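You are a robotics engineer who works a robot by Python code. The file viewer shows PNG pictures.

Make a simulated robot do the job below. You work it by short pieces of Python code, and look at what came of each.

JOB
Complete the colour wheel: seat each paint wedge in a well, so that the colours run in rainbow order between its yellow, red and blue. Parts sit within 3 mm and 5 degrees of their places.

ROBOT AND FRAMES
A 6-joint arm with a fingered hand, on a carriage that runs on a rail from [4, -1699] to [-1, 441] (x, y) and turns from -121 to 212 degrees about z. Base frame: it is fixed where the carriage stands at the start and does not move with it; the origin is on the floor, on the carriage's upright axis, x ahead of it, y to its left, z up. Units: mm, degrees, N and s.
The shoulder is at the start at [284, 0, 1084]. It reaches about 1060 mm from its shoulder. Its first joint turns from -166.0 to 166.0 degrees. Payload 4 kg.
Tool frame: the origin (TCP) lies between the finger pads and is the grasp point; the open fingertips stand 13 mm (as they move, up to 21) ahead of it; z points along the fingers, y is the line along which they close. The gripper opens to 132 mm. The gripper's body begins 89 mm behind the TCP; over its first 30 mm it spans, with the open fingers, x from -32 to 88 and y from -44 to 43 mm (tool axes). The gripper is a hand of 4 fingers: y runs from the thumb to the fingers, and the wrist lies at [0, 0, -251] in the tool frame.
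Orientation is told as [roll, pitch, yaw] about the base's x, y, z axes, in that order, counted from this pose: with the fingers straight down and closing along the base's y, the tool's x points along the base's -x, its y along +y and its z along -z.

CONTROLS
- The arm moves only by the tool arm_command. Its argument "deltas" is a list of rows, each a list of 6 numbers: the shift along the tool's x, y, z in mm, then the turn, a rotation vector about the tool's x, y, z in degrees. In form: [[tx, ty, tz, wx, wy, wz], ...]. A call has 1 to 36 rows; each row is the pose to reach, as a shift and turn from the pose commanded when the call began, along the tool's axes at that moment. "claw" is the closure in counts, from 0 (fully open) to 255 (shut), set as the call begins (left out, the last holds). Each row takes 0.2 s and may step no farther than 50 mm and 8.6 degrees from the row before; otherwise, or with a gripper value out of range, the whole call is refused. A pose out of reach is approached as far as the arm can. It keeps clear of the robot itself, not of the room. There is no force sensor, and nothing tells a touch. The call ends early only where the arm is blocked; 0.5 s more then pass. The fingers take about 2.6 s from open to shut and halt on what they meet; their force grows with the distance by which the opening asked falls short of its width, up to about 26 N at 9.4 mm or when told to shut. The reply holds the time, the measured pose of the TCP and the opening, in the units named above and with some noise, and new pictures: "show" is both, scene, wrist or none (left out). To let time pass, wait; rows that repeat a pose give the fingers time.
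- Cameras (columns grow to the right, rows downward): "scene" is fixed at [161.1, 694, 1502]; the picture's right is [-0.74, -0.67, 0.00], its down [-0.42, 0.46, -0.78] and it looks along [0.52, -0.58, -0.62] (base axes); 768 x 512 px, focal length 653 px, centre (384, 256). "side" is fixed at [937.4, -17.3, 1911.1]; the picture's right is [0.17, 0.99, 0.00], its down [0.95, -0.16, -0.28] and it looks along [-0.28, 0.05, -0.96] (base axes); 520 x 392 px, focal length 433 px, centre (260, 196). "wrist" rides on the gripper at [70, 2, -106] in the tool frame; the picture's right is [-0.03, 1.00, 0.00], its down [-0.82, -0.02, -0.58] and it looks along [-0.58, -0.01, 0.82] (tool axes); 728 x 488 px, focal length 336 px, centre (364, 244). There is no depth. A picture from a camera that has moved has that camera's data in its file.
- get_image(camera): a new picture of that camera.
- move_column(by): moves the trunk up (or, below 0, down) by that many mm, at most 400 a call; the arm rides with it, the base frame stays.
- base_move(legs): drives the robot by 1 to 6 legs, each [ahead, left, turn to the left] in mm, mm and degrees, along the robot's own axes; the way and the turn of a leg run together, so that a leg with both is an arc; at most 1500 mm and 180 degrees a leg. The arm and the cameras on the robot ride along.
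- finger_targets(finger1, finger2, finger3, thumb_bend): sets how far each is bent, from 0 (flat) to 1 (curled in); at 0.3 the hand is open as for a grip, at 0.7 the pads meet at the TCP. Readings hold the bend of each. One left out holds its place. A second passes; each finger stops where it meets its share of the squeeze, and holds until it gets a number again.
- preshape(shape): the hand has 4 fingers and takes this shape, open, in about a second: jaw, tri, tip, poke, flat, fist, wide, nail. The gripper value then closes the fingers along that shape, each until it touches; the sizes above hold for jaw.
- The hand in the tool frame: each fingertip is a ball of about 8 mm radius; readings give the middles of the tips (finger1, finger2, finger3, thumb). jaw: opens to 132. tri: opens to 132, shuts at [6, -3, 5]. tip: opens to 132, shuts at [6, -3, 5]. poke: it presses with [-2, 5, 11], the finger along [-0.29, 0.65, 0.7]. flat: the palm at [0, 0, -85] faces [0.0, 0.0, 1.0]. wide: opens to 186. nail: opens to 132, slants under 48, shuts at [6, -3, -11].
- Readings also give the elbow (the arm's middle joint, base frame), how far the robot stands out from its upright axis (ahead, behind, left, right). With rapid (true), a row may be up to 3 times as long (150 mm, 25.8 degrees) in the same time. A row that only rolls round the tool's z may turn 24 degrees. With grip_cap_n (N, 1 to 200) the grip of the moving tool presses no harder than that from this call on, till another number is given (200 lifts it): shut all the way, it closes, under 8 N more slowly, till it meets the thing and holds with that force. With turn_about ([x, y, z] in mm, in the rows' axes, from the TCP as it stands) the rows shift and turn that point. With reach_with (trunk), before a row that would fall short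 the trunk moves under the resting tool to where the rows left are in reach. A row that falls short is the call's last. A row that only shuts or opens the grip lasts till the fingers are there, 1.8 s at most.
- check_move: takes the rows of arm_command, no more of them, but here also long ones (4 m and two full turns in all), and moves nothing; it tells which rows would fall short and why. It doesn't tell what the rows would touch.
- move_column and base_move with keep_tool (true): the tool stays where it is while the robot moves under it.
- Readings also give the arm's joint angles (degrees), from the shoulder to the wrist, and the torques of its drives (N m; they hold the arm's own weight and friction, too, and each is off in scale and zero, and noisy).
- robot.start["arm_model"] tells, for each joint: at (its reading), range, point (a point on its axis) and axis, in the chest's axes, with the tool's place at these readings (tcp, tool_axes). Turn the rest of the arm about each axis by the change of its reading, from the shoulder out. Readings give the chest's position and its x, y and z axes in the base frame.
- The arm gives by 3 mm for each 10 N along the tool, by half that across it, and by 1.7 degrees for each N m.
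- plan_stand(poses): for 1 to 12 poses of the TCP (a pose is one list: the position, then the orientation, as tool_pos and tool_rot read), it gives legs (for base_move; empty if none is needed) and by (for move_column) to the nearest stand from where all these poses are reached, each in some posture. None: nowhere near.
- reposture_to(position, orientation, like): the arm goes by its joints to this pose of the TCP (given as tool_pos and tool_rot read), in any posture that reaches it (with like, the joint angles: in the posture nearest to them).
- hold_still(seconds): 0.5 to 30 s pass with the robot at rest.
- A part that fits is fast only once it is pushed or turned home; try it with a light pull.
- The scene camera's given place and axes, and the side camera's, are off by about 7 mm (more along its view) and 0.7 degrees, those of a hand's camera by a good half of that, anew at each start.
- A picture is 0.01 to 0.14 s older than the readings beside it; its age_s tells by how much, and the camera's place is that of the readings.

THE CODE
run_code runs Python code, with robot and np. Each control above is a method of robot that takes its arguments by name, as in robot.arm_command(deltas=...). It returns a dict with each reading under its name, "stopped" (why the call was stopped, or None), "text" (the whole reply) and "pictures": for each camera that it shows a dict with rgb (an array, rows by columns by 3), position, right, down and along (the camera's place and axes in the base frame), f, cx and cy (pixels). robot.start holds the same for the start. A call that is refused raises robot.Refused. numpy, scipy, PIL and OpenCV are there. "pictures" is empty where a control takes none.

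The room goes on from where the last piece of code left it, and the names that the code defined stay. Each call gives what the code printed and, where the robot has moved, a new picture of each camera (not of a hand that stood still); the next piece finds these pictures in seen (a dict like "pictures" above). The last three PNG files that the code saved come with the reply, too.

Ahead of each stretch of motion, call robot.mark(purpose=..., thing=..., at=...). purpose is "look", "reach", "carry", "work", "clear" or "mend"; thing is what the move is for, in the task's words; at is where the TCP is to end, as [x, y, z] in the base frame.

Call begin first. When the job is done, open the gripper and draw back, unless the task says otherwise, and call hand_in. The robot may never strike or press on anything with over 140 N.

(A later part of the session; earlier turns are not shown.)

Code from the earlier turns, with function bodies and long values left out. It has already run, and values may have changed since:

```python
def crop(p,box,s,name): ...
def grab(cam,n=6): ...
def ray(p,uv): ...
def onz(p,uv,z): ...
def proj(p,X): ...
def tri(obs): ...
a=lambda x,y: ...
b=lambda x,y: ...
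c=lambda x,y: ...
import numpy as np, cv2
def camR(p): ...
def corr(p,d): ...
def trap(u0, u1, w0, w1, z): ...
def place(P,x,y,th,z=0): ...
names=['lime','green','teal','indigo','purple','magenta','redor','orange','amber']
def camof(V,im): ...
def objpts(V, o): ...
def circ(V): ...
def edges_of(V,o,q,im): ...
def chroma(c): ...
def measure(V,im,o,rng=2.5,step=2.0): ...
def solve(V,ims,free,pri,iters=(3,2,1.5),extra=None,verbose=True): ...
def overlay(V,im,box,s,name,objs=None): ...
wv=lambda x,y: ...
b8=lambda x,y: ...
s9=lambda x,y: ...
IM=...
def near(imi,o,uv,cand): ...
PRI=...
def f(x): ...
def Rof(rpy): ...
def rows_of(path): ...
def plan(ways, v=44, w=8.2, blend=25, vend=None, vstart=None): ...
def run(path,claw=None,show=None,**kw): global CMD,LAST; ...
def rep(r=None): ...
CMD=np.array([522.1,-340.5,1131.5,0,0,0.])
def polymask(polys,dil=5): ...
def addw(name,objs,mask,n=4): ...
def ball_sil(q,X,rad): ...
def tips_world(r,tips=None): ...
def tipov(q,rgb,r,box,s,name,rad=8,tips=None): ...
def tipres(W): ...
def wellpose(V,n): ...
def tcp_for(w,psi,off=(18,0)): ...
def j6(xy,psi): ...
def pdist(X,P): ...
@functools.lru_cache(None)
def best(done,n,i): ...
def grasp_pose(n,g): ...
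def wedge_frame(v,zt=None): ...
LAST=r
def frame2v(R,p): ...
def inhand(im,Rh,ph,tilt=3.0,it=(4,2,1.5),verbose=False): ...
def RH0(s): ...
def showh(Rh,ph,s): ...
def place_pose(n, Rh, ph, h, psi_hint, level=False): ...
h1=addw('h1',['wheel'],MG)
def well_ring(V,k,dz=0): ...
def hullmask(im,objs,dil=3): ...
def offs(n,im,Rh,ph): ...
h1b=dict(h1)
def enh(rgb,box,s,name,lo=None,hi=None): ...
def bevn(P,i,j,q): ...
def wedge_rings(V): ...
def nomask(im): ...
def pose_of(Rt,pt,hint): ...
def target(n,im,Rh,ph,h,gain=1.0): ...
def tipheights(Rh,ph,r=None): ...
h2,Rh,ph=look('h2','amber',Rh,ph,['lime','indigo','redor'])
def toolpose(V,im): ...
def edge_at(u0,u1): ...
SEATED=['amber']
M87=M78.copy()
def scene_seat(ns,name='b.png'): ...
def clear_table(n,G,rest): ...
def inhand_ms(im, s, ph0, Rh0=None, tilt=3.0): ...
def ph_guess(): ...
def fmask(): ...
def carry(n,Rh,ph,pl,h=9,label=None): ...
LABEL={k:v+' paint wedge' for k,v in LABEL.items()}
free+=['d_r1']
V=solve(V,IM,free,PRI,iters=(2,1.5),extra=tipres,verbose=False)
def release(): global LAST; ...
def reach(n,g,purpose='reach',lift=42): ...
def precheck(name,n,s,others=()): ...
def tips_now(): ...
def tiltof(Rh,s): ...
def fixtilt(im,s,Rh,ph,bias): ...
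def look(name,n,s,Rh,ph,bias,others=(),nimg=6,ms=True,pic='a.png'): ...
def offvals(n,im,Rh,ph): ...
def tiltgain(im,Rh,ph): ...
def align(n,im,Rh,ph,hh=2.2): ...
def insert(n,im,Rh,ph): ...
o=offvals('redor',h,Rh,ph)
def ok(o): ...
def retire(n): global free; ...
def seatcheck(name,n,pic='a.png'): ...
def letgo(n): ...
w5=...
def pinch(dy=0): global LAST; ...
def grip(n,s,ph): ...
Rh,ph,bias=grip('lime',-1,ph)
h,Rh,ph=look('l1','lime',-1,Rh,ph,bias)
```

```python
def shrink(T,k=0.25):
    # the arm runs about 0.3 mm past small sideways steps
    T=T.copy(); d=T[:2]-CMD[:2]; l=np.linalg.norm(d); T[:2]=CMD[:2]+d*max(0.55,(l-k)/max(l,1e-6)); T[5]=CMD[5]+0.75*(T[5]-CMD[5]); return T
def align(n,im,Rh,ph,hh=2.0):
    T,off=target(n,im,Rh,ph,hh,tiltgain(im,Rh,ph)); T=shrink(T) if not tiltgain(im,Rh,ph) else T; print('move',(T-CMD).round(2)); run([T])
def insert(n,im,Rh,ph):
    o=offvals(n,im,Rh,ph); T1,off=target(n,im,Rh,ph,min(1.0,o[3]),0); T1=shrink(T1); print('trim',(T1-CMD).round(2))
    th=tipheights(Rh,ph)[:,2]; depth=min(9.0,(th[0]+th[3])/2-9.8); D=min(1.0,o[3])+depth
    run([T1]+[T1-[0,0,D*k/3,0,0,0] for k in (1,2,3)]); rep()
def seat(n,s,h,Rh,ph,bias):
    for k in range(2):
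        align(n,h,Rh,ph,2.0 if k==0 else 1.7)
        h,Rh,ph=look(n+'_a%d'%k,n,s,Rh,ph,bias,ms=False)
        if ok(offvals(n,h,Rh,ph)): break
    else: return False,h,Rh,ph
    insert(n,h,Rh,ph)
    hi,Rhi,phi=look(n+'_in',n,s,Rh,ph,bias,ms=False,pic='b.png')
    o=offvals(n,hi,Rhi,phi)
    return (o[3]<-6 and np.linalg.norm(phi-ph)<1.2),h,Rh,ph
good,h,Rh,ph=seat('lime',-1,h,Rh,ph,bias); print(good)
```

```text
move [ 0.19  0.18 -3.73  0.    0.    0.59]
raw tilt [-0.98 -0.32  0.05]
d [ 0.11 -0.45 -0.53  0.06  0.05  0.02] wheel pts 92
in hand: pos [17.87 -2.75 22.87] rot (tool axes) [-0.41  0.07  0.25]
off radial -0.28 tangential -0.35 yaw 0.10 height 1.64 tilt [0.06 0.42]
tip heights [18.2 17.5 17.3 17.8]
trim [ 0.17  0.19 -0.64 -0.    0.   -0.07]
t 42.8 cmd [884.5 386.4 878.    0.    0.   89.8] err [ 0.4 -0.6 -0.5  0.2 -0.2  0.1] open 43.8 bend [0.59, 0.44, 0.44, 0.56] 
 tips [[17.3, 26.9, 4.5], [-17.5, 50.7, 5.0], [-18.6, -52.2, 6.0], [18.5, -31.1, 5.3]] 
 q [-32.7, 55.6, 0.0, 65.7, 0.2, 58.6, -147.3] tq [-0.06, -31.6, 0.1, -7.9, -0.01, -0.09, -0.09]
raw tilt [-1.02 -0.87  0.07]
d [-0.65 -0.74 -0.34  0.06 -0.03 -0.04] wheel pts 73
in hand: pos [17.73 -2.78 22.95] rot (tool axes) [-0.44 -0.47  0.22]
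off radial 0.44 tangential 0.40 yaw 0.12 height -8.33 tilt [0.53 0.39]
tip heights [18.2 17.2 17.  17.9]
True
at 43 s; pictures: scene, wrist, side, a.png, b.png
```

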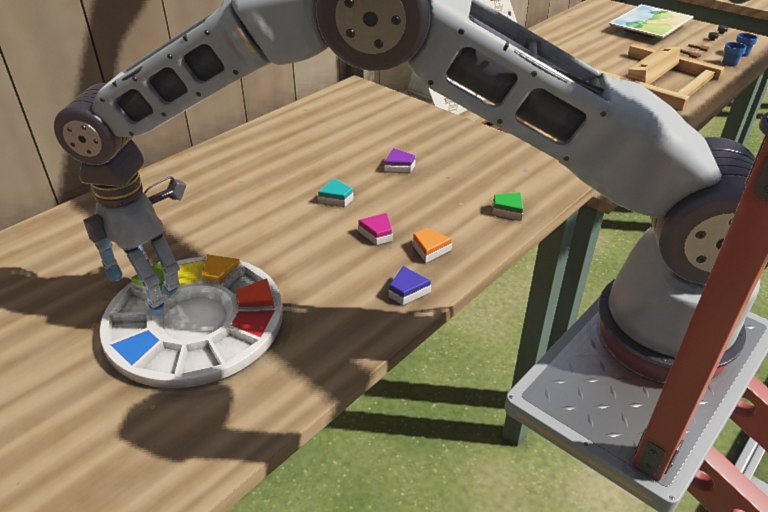

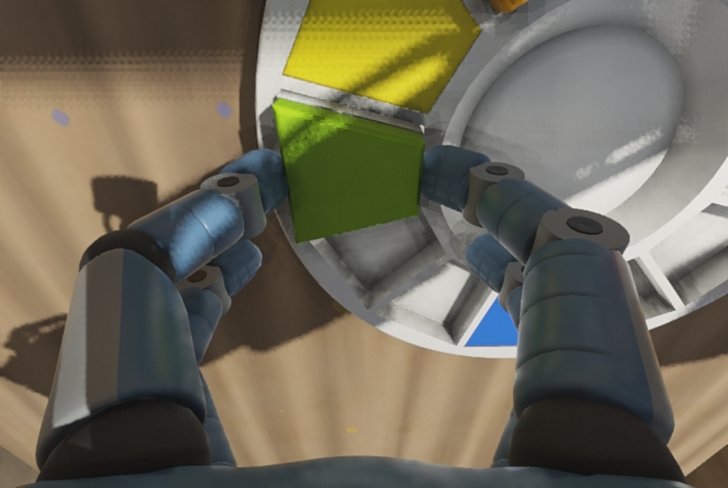

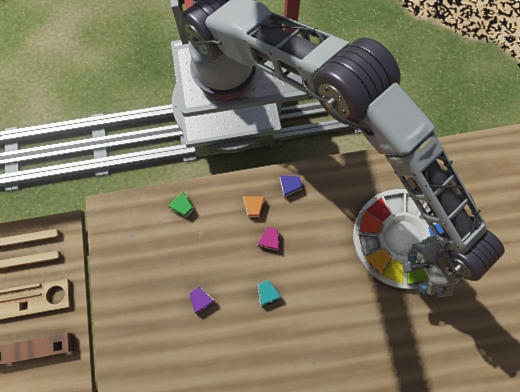

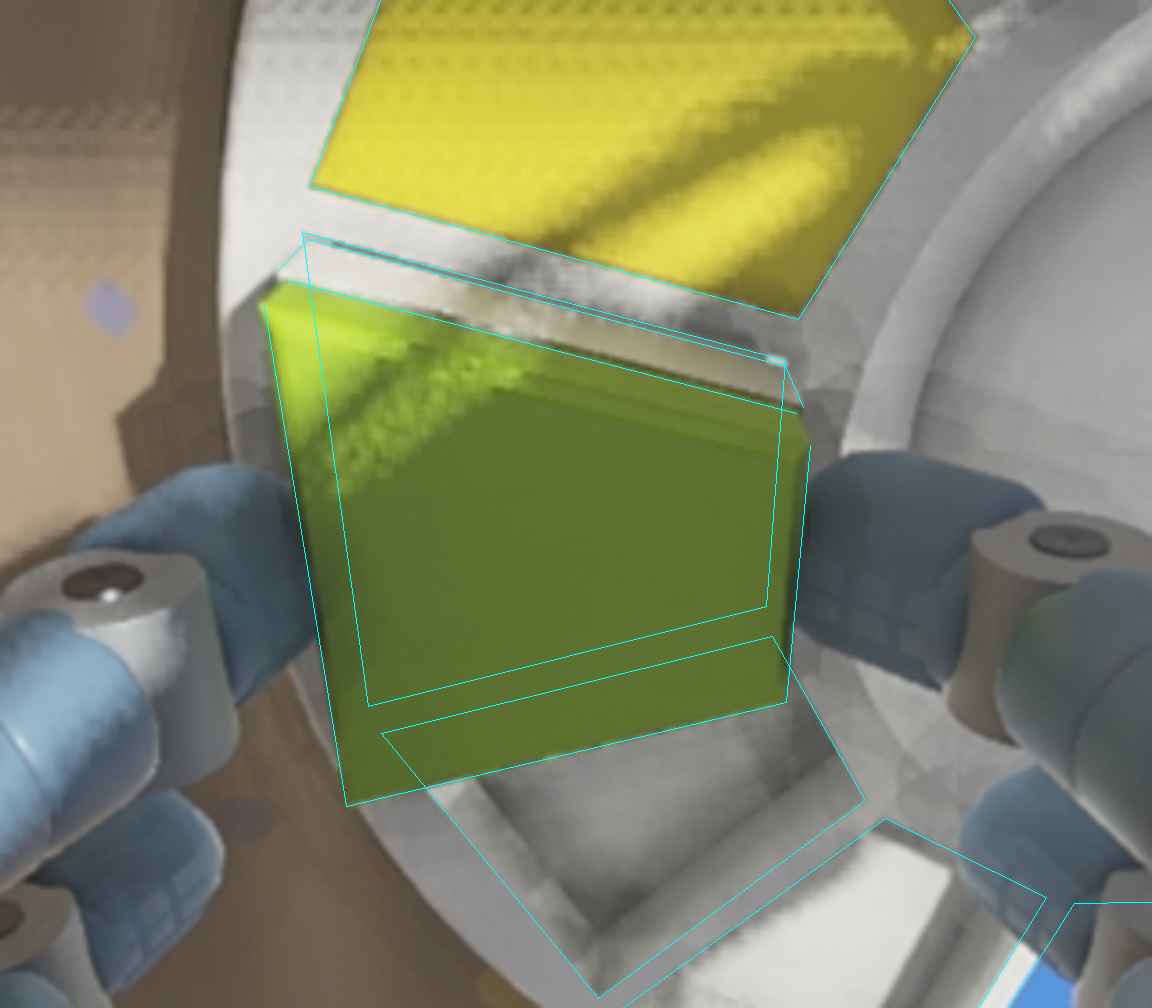

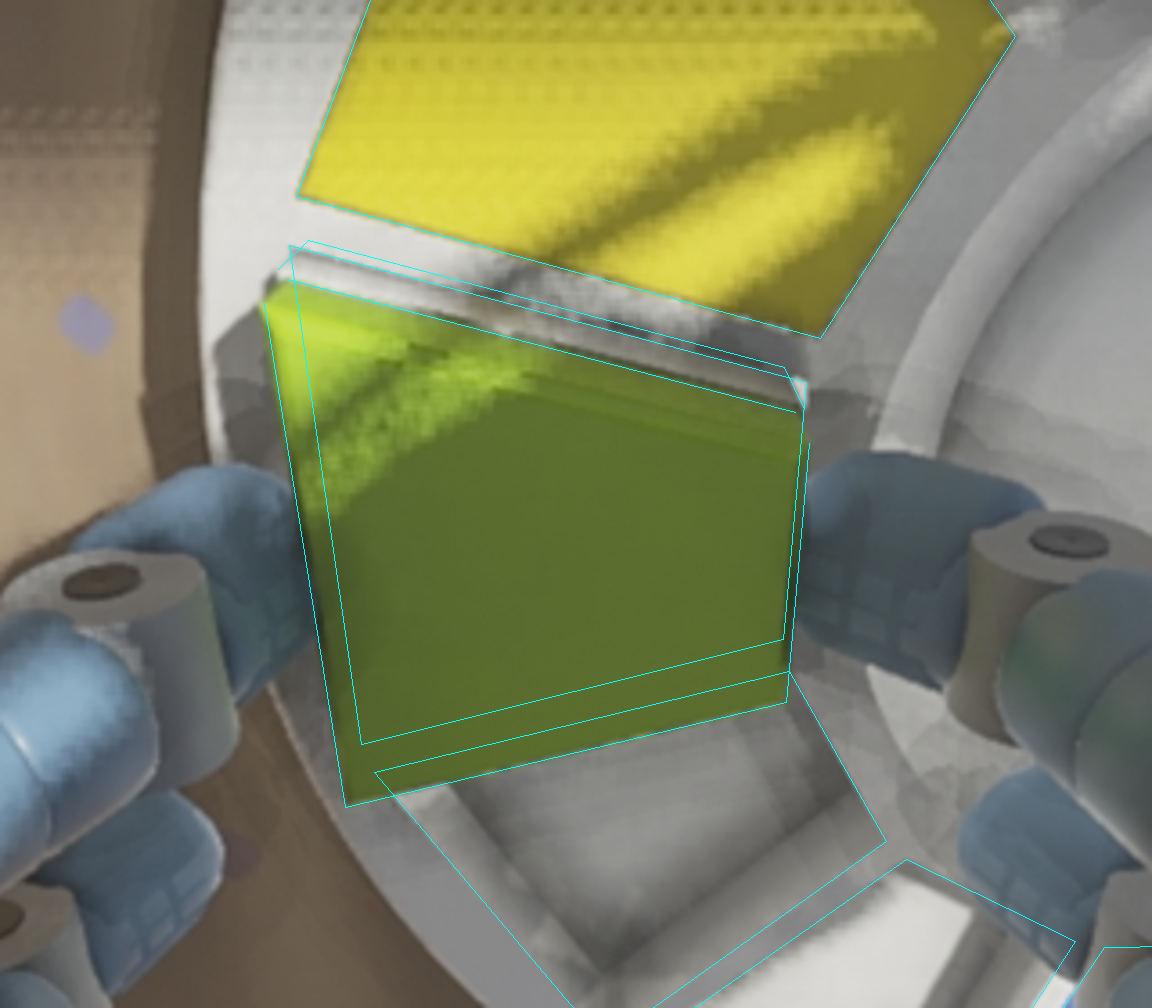

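```python
def update(im):
    global free
    IM.append(im); free.append(im['dk'])
    fr=[k for k in free if k in names or k==im['dk'] or k.endswith('_t')]
    fr=[k for k in fr if k in im['objs'] or k==im['dk']]
    ims=[dict(i,objs=[o for o in i['objs'] if o in fr]) for i in IM]; ims=[i for i in ims if i['objs']]
    solve(V,ims,fr,PRI,iters=(2,1.5),verbose=False); print({k:V[k].round(2).tolist() for k in fr})
update(w5)
if letgo('lime'):
    reach('magenta',66)
    w6,Rh,ph=precheck('w6','magenta',-1,['orange','indigo','teal'])
```

```text
{'lime': [723.52, 153.46, -94.79], 'teal': [870.16, 12.77, 12.0], 'magenta': [743.8, 43.36, -23.92], 'd_w5': [0.85, -0.68, -0.54, 0.11, 0.02, 0.02]}
t 43.9 cmd [884.5 386.4 878.    0.    0.   89.8] err [ 0.5 -0.6 -0.   0.1 -0.2  0.1] open 87.6 bend [0.44, 0.44, 0.44, 0.43] 
 tips [[18.2, 50.8, 6.7], [-17.5, 50.7, 5.0], [-18.6, -52.2, 6.0], [17.8, -51.5, 5.4]] 
 q [-32.7, 55.6, 0.0, 65.8, 0.2, 58.6, -147.3] tq [0.14, -30.75, -0.07, -8.05, 0.08, 0.0, -0.09]
lime seat: dxy [0.26 0.03] yaw -0.30 h -12.16 tilt [ 0.4 -0.1]
t 47.0 cmd [751.4  59.9 865.4   0.    0.   66.1] err [-1.  -2.3  0.2  0.1  0.   0.1] open 87.1 bend [0.44, 0.44, 0.44, 0.44] 
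 tips [[18.2, 50.8, 6.7], [-17.5, 50.7, 5.0], [-18.6, -52.2, 6.0], [18.7, -50.9, 5.1]] 
 q [-7.0, 31.2, 0.0, 119.8, 0.2, 29.0, -149.4] tq [0.11, -21.73, -0.02, -5.09, -0.03, -0.08, -0.06]
in hand: pos [16.47  0.15 22.23] rot (tool axes) [-0.    0.02 -0.05]
off [-0.97 -1.73  0.43 -0.   -0.02  0.08]
at 47 s; pictures: scene, wrist, side, a.png
```

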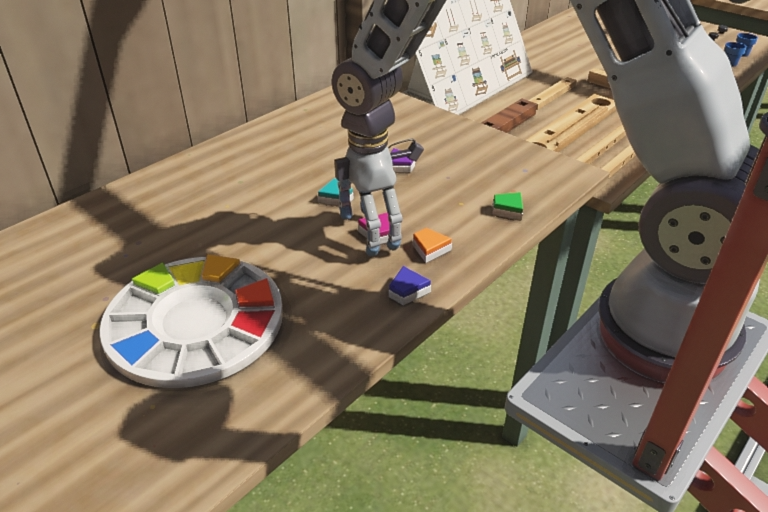

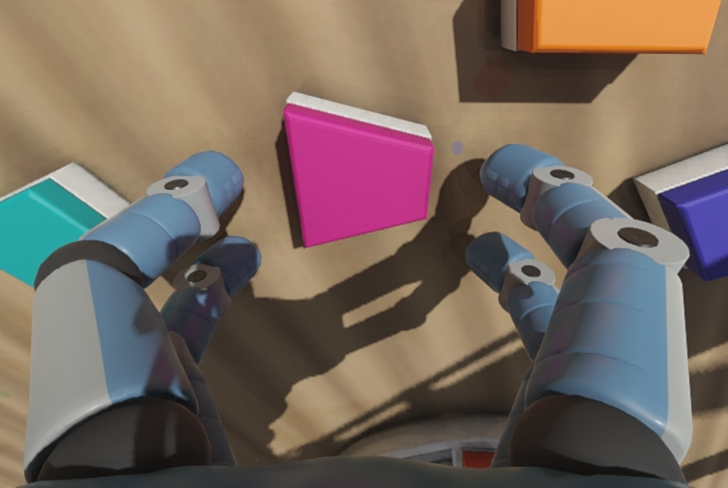

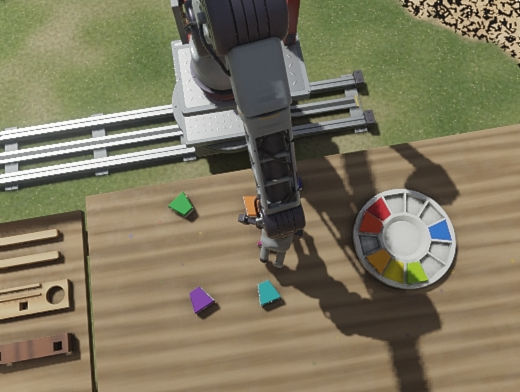

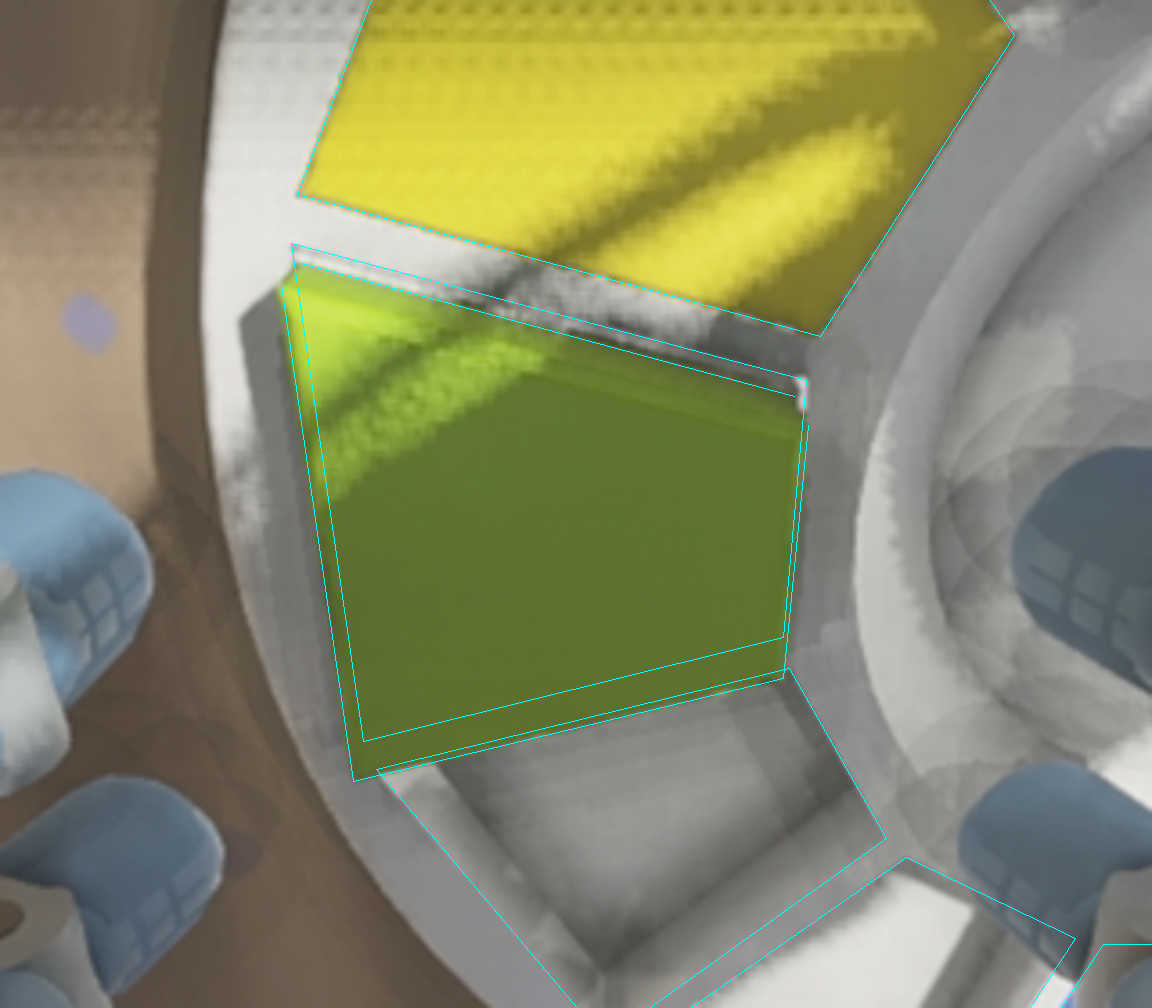

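```python
update(w6)
OFF=np.array([-0.4,-0.4,0.4,0,0,0])
Rh,ph,bias=grip('magenta',-1,ph)
carry('magenta',Rh,ph,-91,h=5)
h,Rh,ph=look('m1','magenta',-1,Rh,ph,bias)
```

```text
{'teal': [870.22, 12.77, 12.08], 'indigo': [616.6, 121.6, -88.66], 'magenta': [743.72, 43.22, -23.81], 'orange': [657.97, 16.78, 169.61], 'd_w6': [0.11, -0.37, -0.11, -0.0, 0.08, 0.02]}
t 48.2 cmd [751.4  59.9 865.4   0.    0.   66.1] err [-1.  -2.2  0.4  0.   0.   0.1] open 44.9 bend [0.57, 0.44, 0.44, 0.57] 
 tips [[17.7, 29.6, 4.5], [-17.5, 50.7, 5.0], [-18.6, -52.2, 6.0], [18.4, -29.9, 4.8]] 
 q [-7.0, 31.2, 0.0, 119.8, 0.2, 29.0, -149.3] tq [0.45, -20.27, -0.17, -5.54, 0.11, -0.04, -0.11]
score 62 of 78
raw [-1.03  0.04  0.09]
in hand: pos [16.51 -0.34 22.21] rot (tool axes) [-0.01  0.01  0.32]
tip heights [17.7 17.2 16.2 17.4]
t 53.0 cmd [713.7 353.7 889.9   0.    0.  -90.3] err [ 0.4  0.6 -0.7  0.  -0.2  0.3] open 44.4 bend [0.57, 0.44, 0.44, 0.57] 
 tips [[17.7, 29.6, 4.5], [-17.5, 50.7, 5.0], [-18.6, -52.2, 6.0], [18.4, -29.9, 4.8]] 
 q [-39.5, 36.4, 0.0, 103.3, -0.2, 40.4, 39.8] tq [0.02, -24.15, 0.31, -6.95, 0.17, -0.05, -0.1]
score 48 of 77
raw tilt [-2.04 -0.53 -0.18]
d [ 0.65 -0.58  0.12  0.08  0.03  0.06] wheel pts 64
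in hand: pos [16.67 -0.03 22.16] rot (tool axes) [-1.02 -0.57 -0.03]
off radial -1.27 tangential -1.27 yaw 0.40 height 4.46 tilt [0.62 0.97]
tip heights [17.1 15.9 16.7 17.9]
at 53 s; pictures: scene, wrist, side, a.png
```

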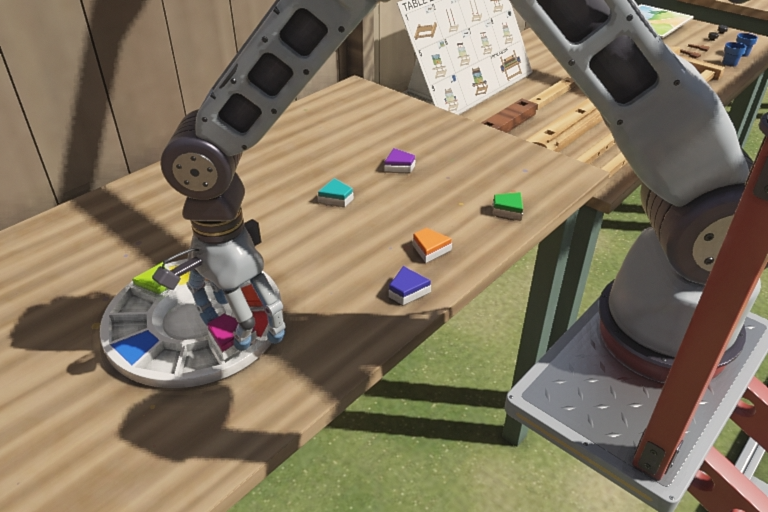

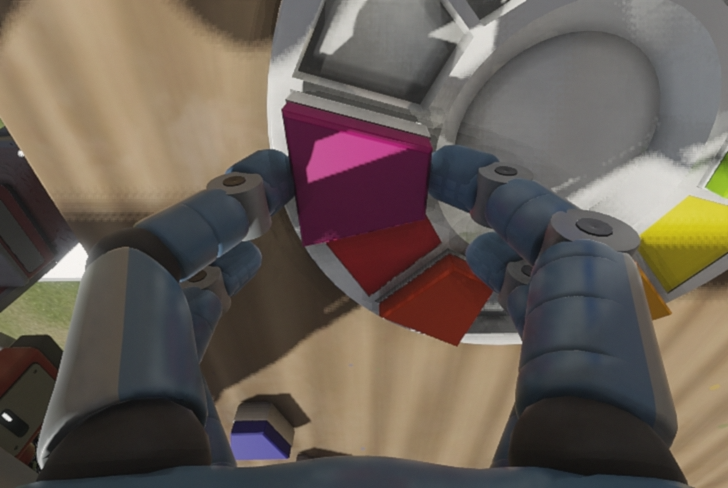

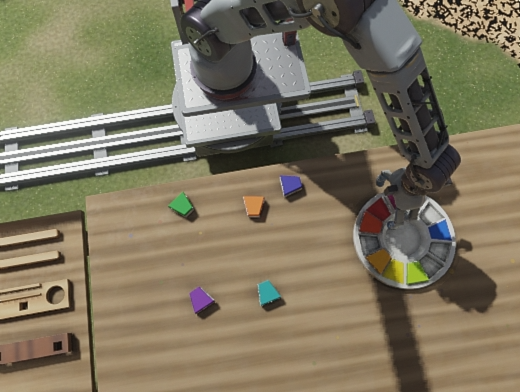

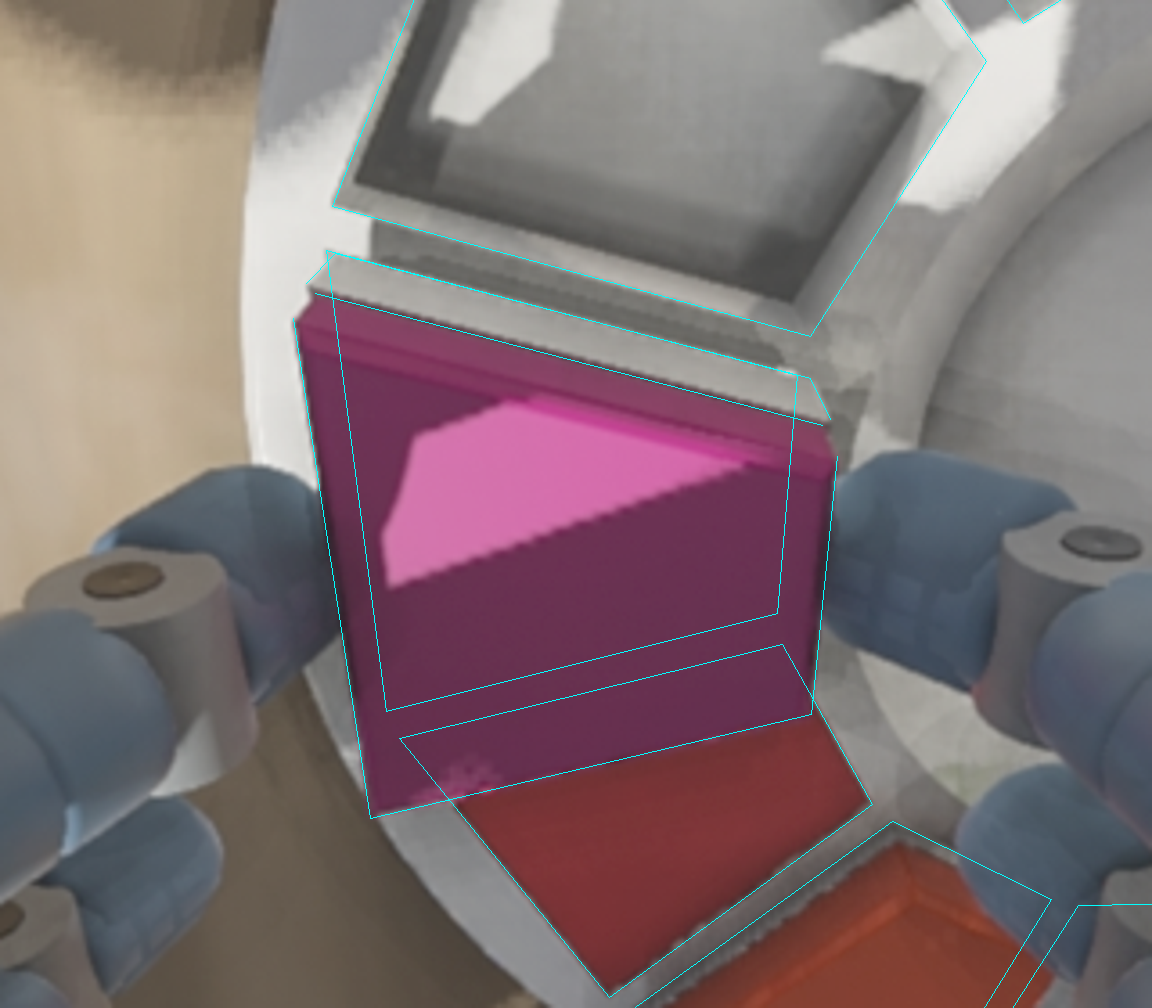

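```python
def tiltgain(im,Rh,ph):
    Rt,pt=toolpose(V,im); return 0.8 if np.abs(frame2v(Rt@Rh,pt+Rt@ph)[4:]).max()>1.9 else 0.0
good,h,Rh,ph=seat('magenta',-1,h,Rh,ph,bias); print(good)
```

```text
move [-1.21 -1.09 -2.46  0.    0.   -0.3 ]
raw tilt [-2.1  -0.74 -0.21]
d [ 0.7  -0.6   0.45  0.09  0.06  0.04] wheel pts 75
in hand: pos [16.61 -0.   22.11] rot (tool axes) [-1.08 -0.78 -0.04]
off radial 0.43 tangential 0.24 yaw 0.00 height 3.18 tilt [0.76 1.12]
tip heights [17.1 15.7 16.6 17.9]
trim [ 0.24  0.13 -2.18 -0.    0.   -0.  ]
t 54.7 cmd [712.8 352.7 876.5  -0.    0.  -90.6] err [ 0.6 -1.  -0.1  0.  -0.1  0. ] open 44.4 bend [0.57, 0.44, 0.44, 0.57] 
 tips [[17.7, 29.6, 4.5], [-17.5, 50.7, 5.0], [-18.6, -52.2, 6.0], [18.4, -29.9, 4.8]] 
 q [-39.4, 37.4, 0.0, 104.0, -0.2, 38.7, 40.2] tq [0.9, -23.58, 0.13, -6.6, -0.05, -0.08, -0.09]
raw tilt [-1.94 -2.53 -0.62]
d [ 0.29 -0.17 -0.44 -0.    0.02  0.06] wheel pts 57
in hand: pos [16.05 -0.01 21.93] rot (tool axes) [-0.91 -2.57 -0.47]
off radial 0.01 tangential 1.32 yaw 0.41 height -8.19 tilt [2.64 0.87]
tip heights [17.  14.6 15.2 17.7]
True
at 55 s; pictures: scene, wrist, side, a.png, b.png
```

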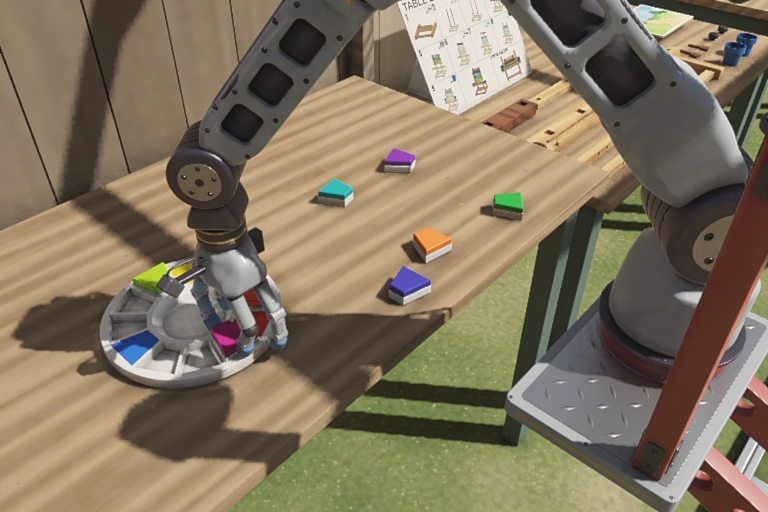

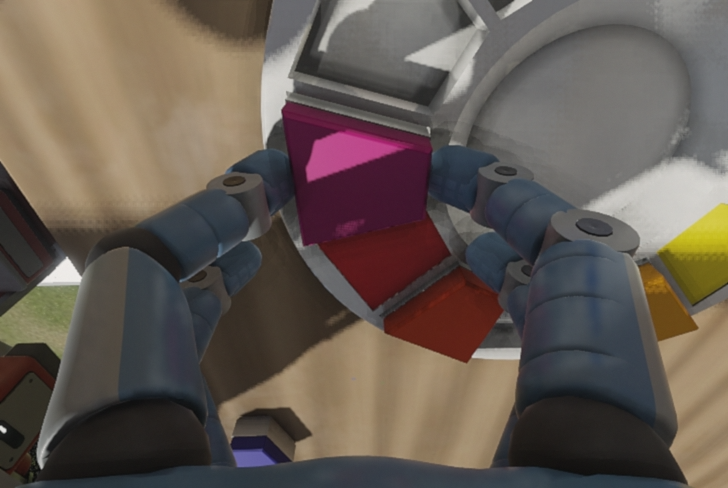

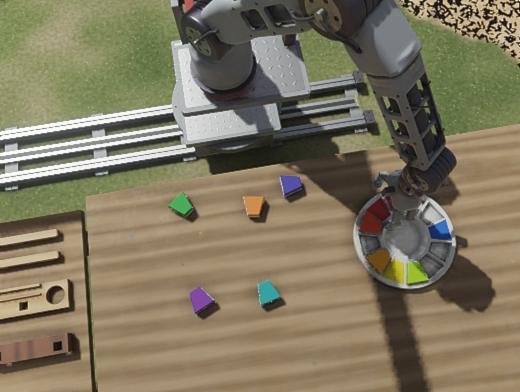

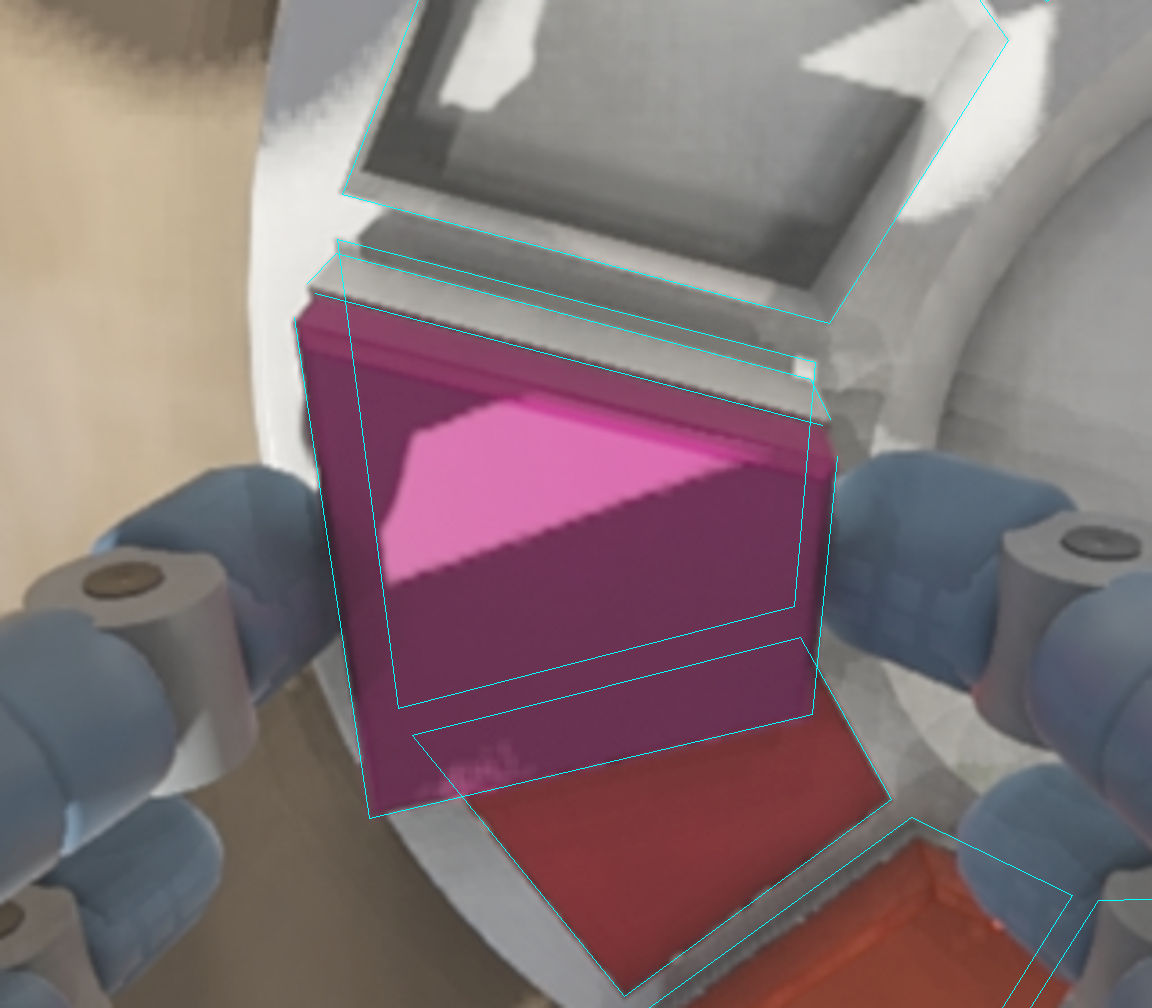

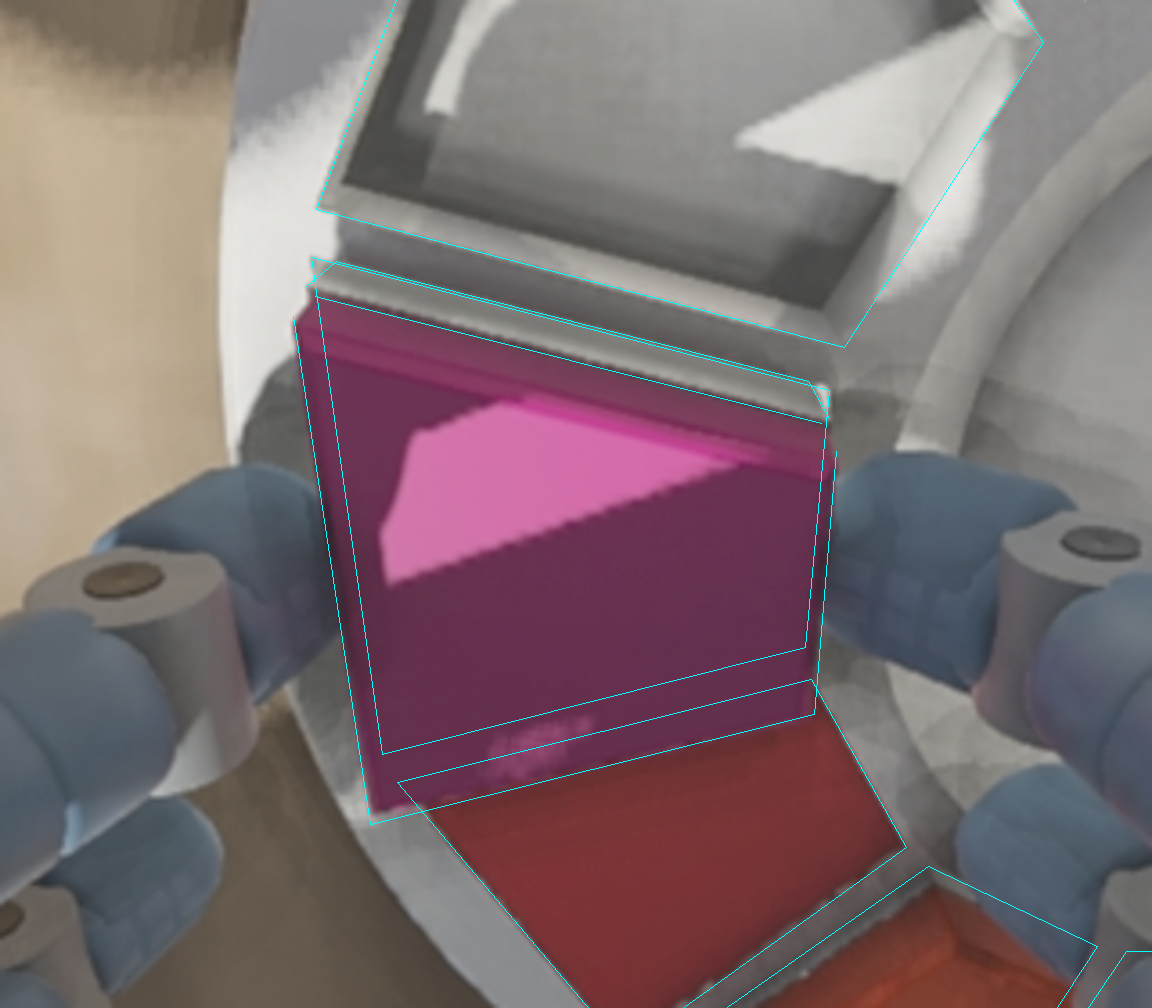

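```python
OFF=np.array([-0.6,-1.2,0.3,0,0,0])
if letgo('magenta'):
    reach('orange',-101)
    w7,Rh,ph=precheck('w7','orange',-1,['green','purple'])
```

```text
t 55.7 cmd [712.8 352.7 876.5  -0.    0.  -90.6] err [ 0.8 -1.1 -0.2  0.  -0.1  0. ] open 88.6 bend [0.43, 0.44, 0.44, 0.43] 
 tips [[18.0, 52.2, 4.5], [-17.5, 50.7, 5.0], [-18.6, -52.2, 6.0], [18.3, -51.7, 4.9]] 
 q [-39.4, 37.4, 0.0, 104.0, -0.2, 38.7, 40.1] tq [0.17, -24.27, -0.11, -6.41, 0.03, -0.02, -0.01]
magenta seat: dxy [-0.25 -0.32] yaw 0.15 h -11.63 tilt [0.28 0.77]
t 58.7 cmd [ 655.3    0.3  865.6    0.     0.  -100.4] err [-0.2 -0.5 -1.3 -0.1  0.1 -0.2] open 87.9 bend [0.44, 0.44, 0.44, 0.43] 
 tips [[17.4, 50.9, 5.7], [-17.5, 50.7, 5.0], [-18.6, -52.2, 6.0], [17.9, -51.7, 5.2]] 
 q [0.2, 23.6, 0.0, 136.7, 0.4, 19.7, 10.0] tq [0.46, -17.26, 0.17, -3.91, -0.04, -0.02, -0.05]
in hand: pos [16.98 -0.15 21.35] rot (tool axes) [-0.02 -0.14 -0.2 ]
off [-1.1  -0.93 -0.69 -0.02  0.14 -0.07]
at 59 s; pictures: scene, wrist, side, a.png
```

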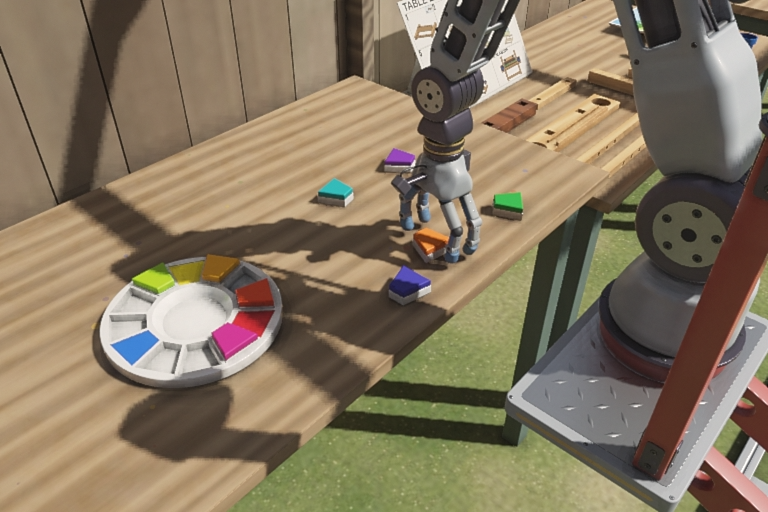

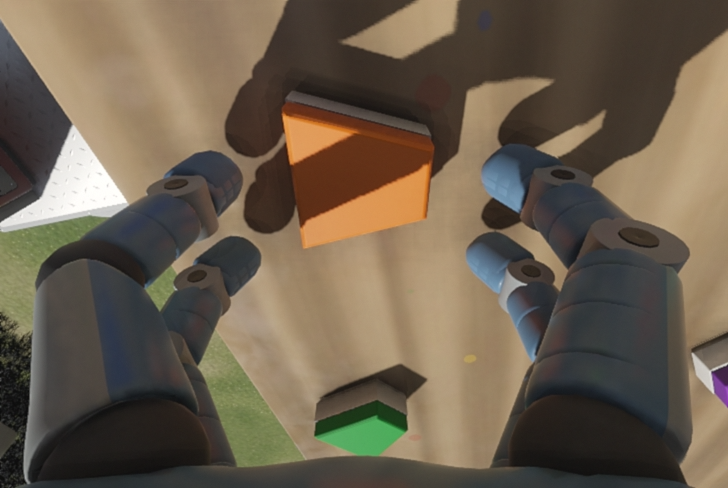

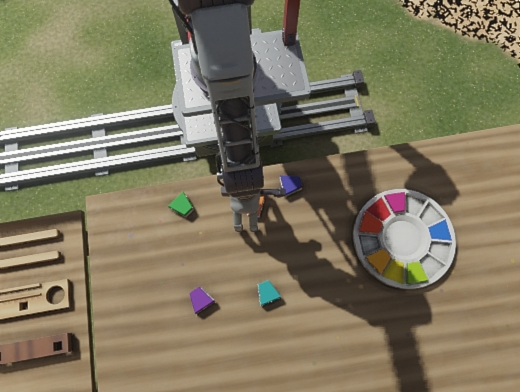

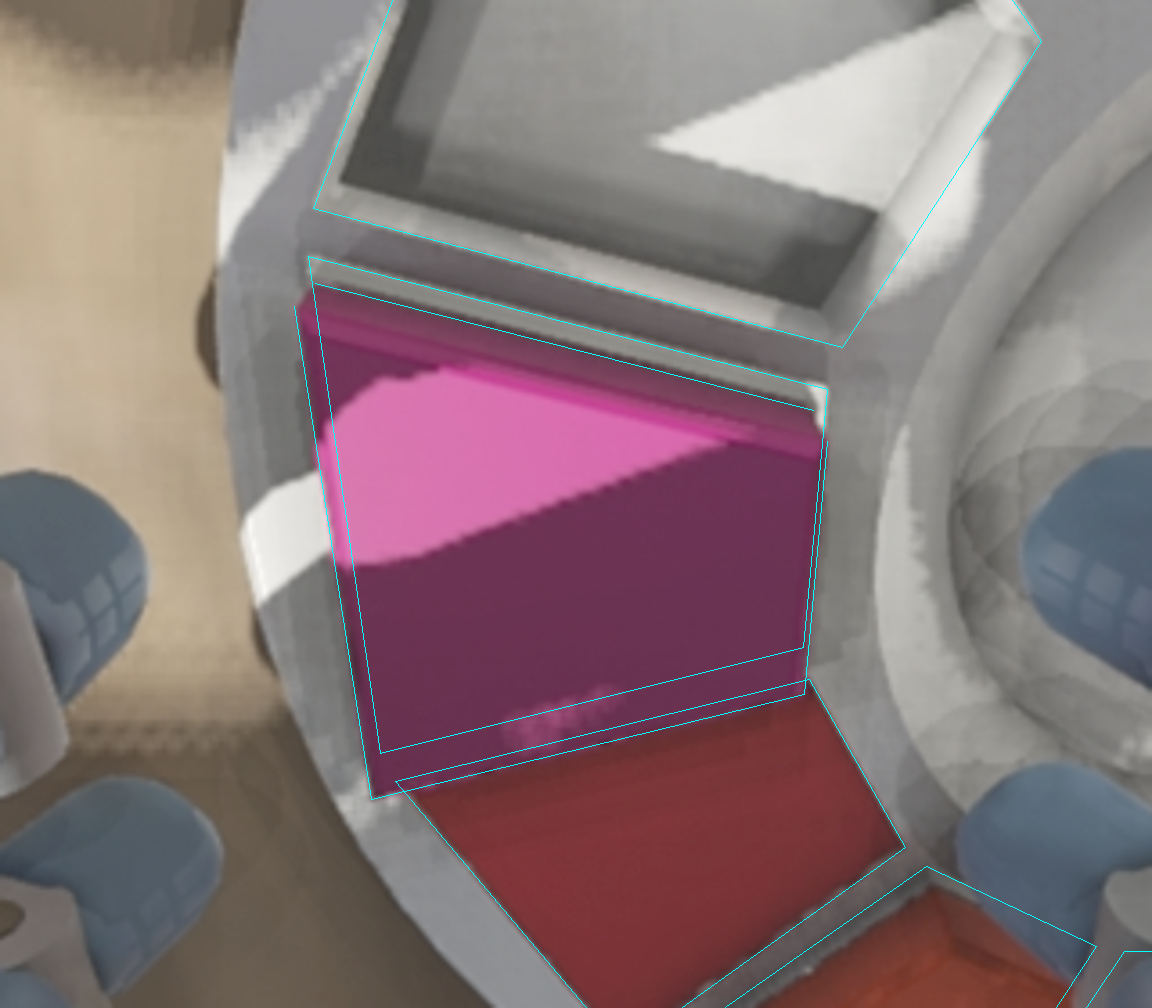

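```python
update(w7)
_edges_of=edges_of
def circ(V):
    x,y,th,z=V['wheel']; a=np.radians(np.arange(72)*5.); out=[]
    for R in V['rr']: out.append(np.stack([x+R*np.cos(a),y+R*np.sin(a),z+0*a],1))
    return np.concatenate(out)
def edges_of(V,o,q,im):
    P,E=_edges_of(V,o,q,im)
    if o=='wheel' and im['cam']=='wrist' and im.get('round',1):
        for b0 in (96,168):
            for i in range(72):
                if b0==96 and (P[b0+i,:2]-V['wheel'][:2])@(q['position'][:2]-P[b0+i,:2])>-500: continue
                E.append((b0+i,b0+(i+1)%72,0.5,'well'))
    return P,E
q=camof(V,h1); print([np.linalg.norm(onz(q,u,V['wheel'][3])[:2]-V['wheel'][:2]).round(1) for u in [(453,70),(450,30),(250,325),(298,135),(37,80)]])
V['rr']=np.array([125.,54.5]); 
V['rr']=np.array([np.linalg.norm(onz(q,u,V['wheel'][3])[:2]-V['wheel'][:2]) for u in [(453,70),(298,135)]])
ims=[dict(i,objs=['wheel']) for i in IM if i['name'] in('h1','r1')]+[dict(h2,objs=['wheel']),dict(h,objs=['wheel'])]
solve(V,ims,['rr'],{},iters=(4,2,1.5))
overlay(V,dict(h1b,objs=['wheel']),(0,0,520,350),2.3,'b.png')
OFF=np.array([-0.1,-0.2,0.3,0,0,0.1])
Rh,ph,bias=grip('orange',-1,ph)
carry('orange',Rh,ph,-1,h=16)
h,Rh,ph=look('o1','orange',-1,Rh,ph,bias)
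```

```text
{'green': [624.8, -159.57, -143.4], 'purple': [858.28, -146.64, 22.85], 'orange': [657.94, 16.76, 169.66], 'd_w7': [2.11, -0.53, -0.12, -0.15, 0.12, 0.07]}
[np.float64(123.6), np.float64(124.5), np.float64(121.7), np.float64(55.1), np.float64(55.0)]
rr [123.31  55.04] +- [0.06 0.05]
{'h1': (449, 0.17), 'r1': (309, 0.17), 'h2': (460, 0.23), 'magenta_a0': (205, 0.34)}
t 59.9 cmd [ 655.3    0.3  865.6    0.     0.  -100.4] err [-0.2 -0.4 -0.9 -0.1  0.1 -0.2] open 45.1 bend [0.57, 0.44, 0.44, 0.56] 
 tips [[17.9, 30.2, 5.5], [-17.5, 50.7, 5.0], [-18.6, -52.2, 6.0], [17.8, -30.3, 5.0]] 
 q [0.2, 23.6, 0.0, 136.7, 0.3, 19.7, 10.1] tq [0.1, -17.25, -0.06, -4.17, -0.06, -0.02, 0.0]
score 45 of 73
raw [-1.54 -1.48 -0.15]
in hand: pos [17.05 -0.74 21.13] rot (tool axes) [-0.   -0.01  0.31]
tip heights [15.6 16.1 15.1 16.1]
t 63.5 cmd [816.1 282.9 899.9   0.    0.   -0.4] err [ 1.4  0.1  1.2 -0.1 -0.1 -0.2] open 44.6 bend [0.57, 0.44, 0.44, 0.56] 
 tips [[18.3, 28.6, 4.5], [-17.5, 50.7, 5.0], [-18.6, -52.2, 6.0], [17.8, -30.3, 5.0]] 
 q [-27.9, 40.1, 0.0, 93.8, 0.0, 46.0, -61.5] tq [0.01, -25.45, -0.11, -7.98, 0.12, -0.11, -0.02]
score 47 of 72
raw tilt [-1.37 -0.95 -0.05]
d [-0.92  0.49  0.02 -0.14 -0.17 -0.04] wheel pts 244
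in hand: pos [17.17 -0.55 21.67] rot (tool axes) [0.16 0.52 0.3 ]
off radial -0.20 tangential -0.27 yaw -0.41 height 15.52 tilt [-0.4  -0.28]
tip heights [17.2 17.1 15.8 16.6]
at 64 s; pictures: scene, wrist, side, b.png, a.png
```

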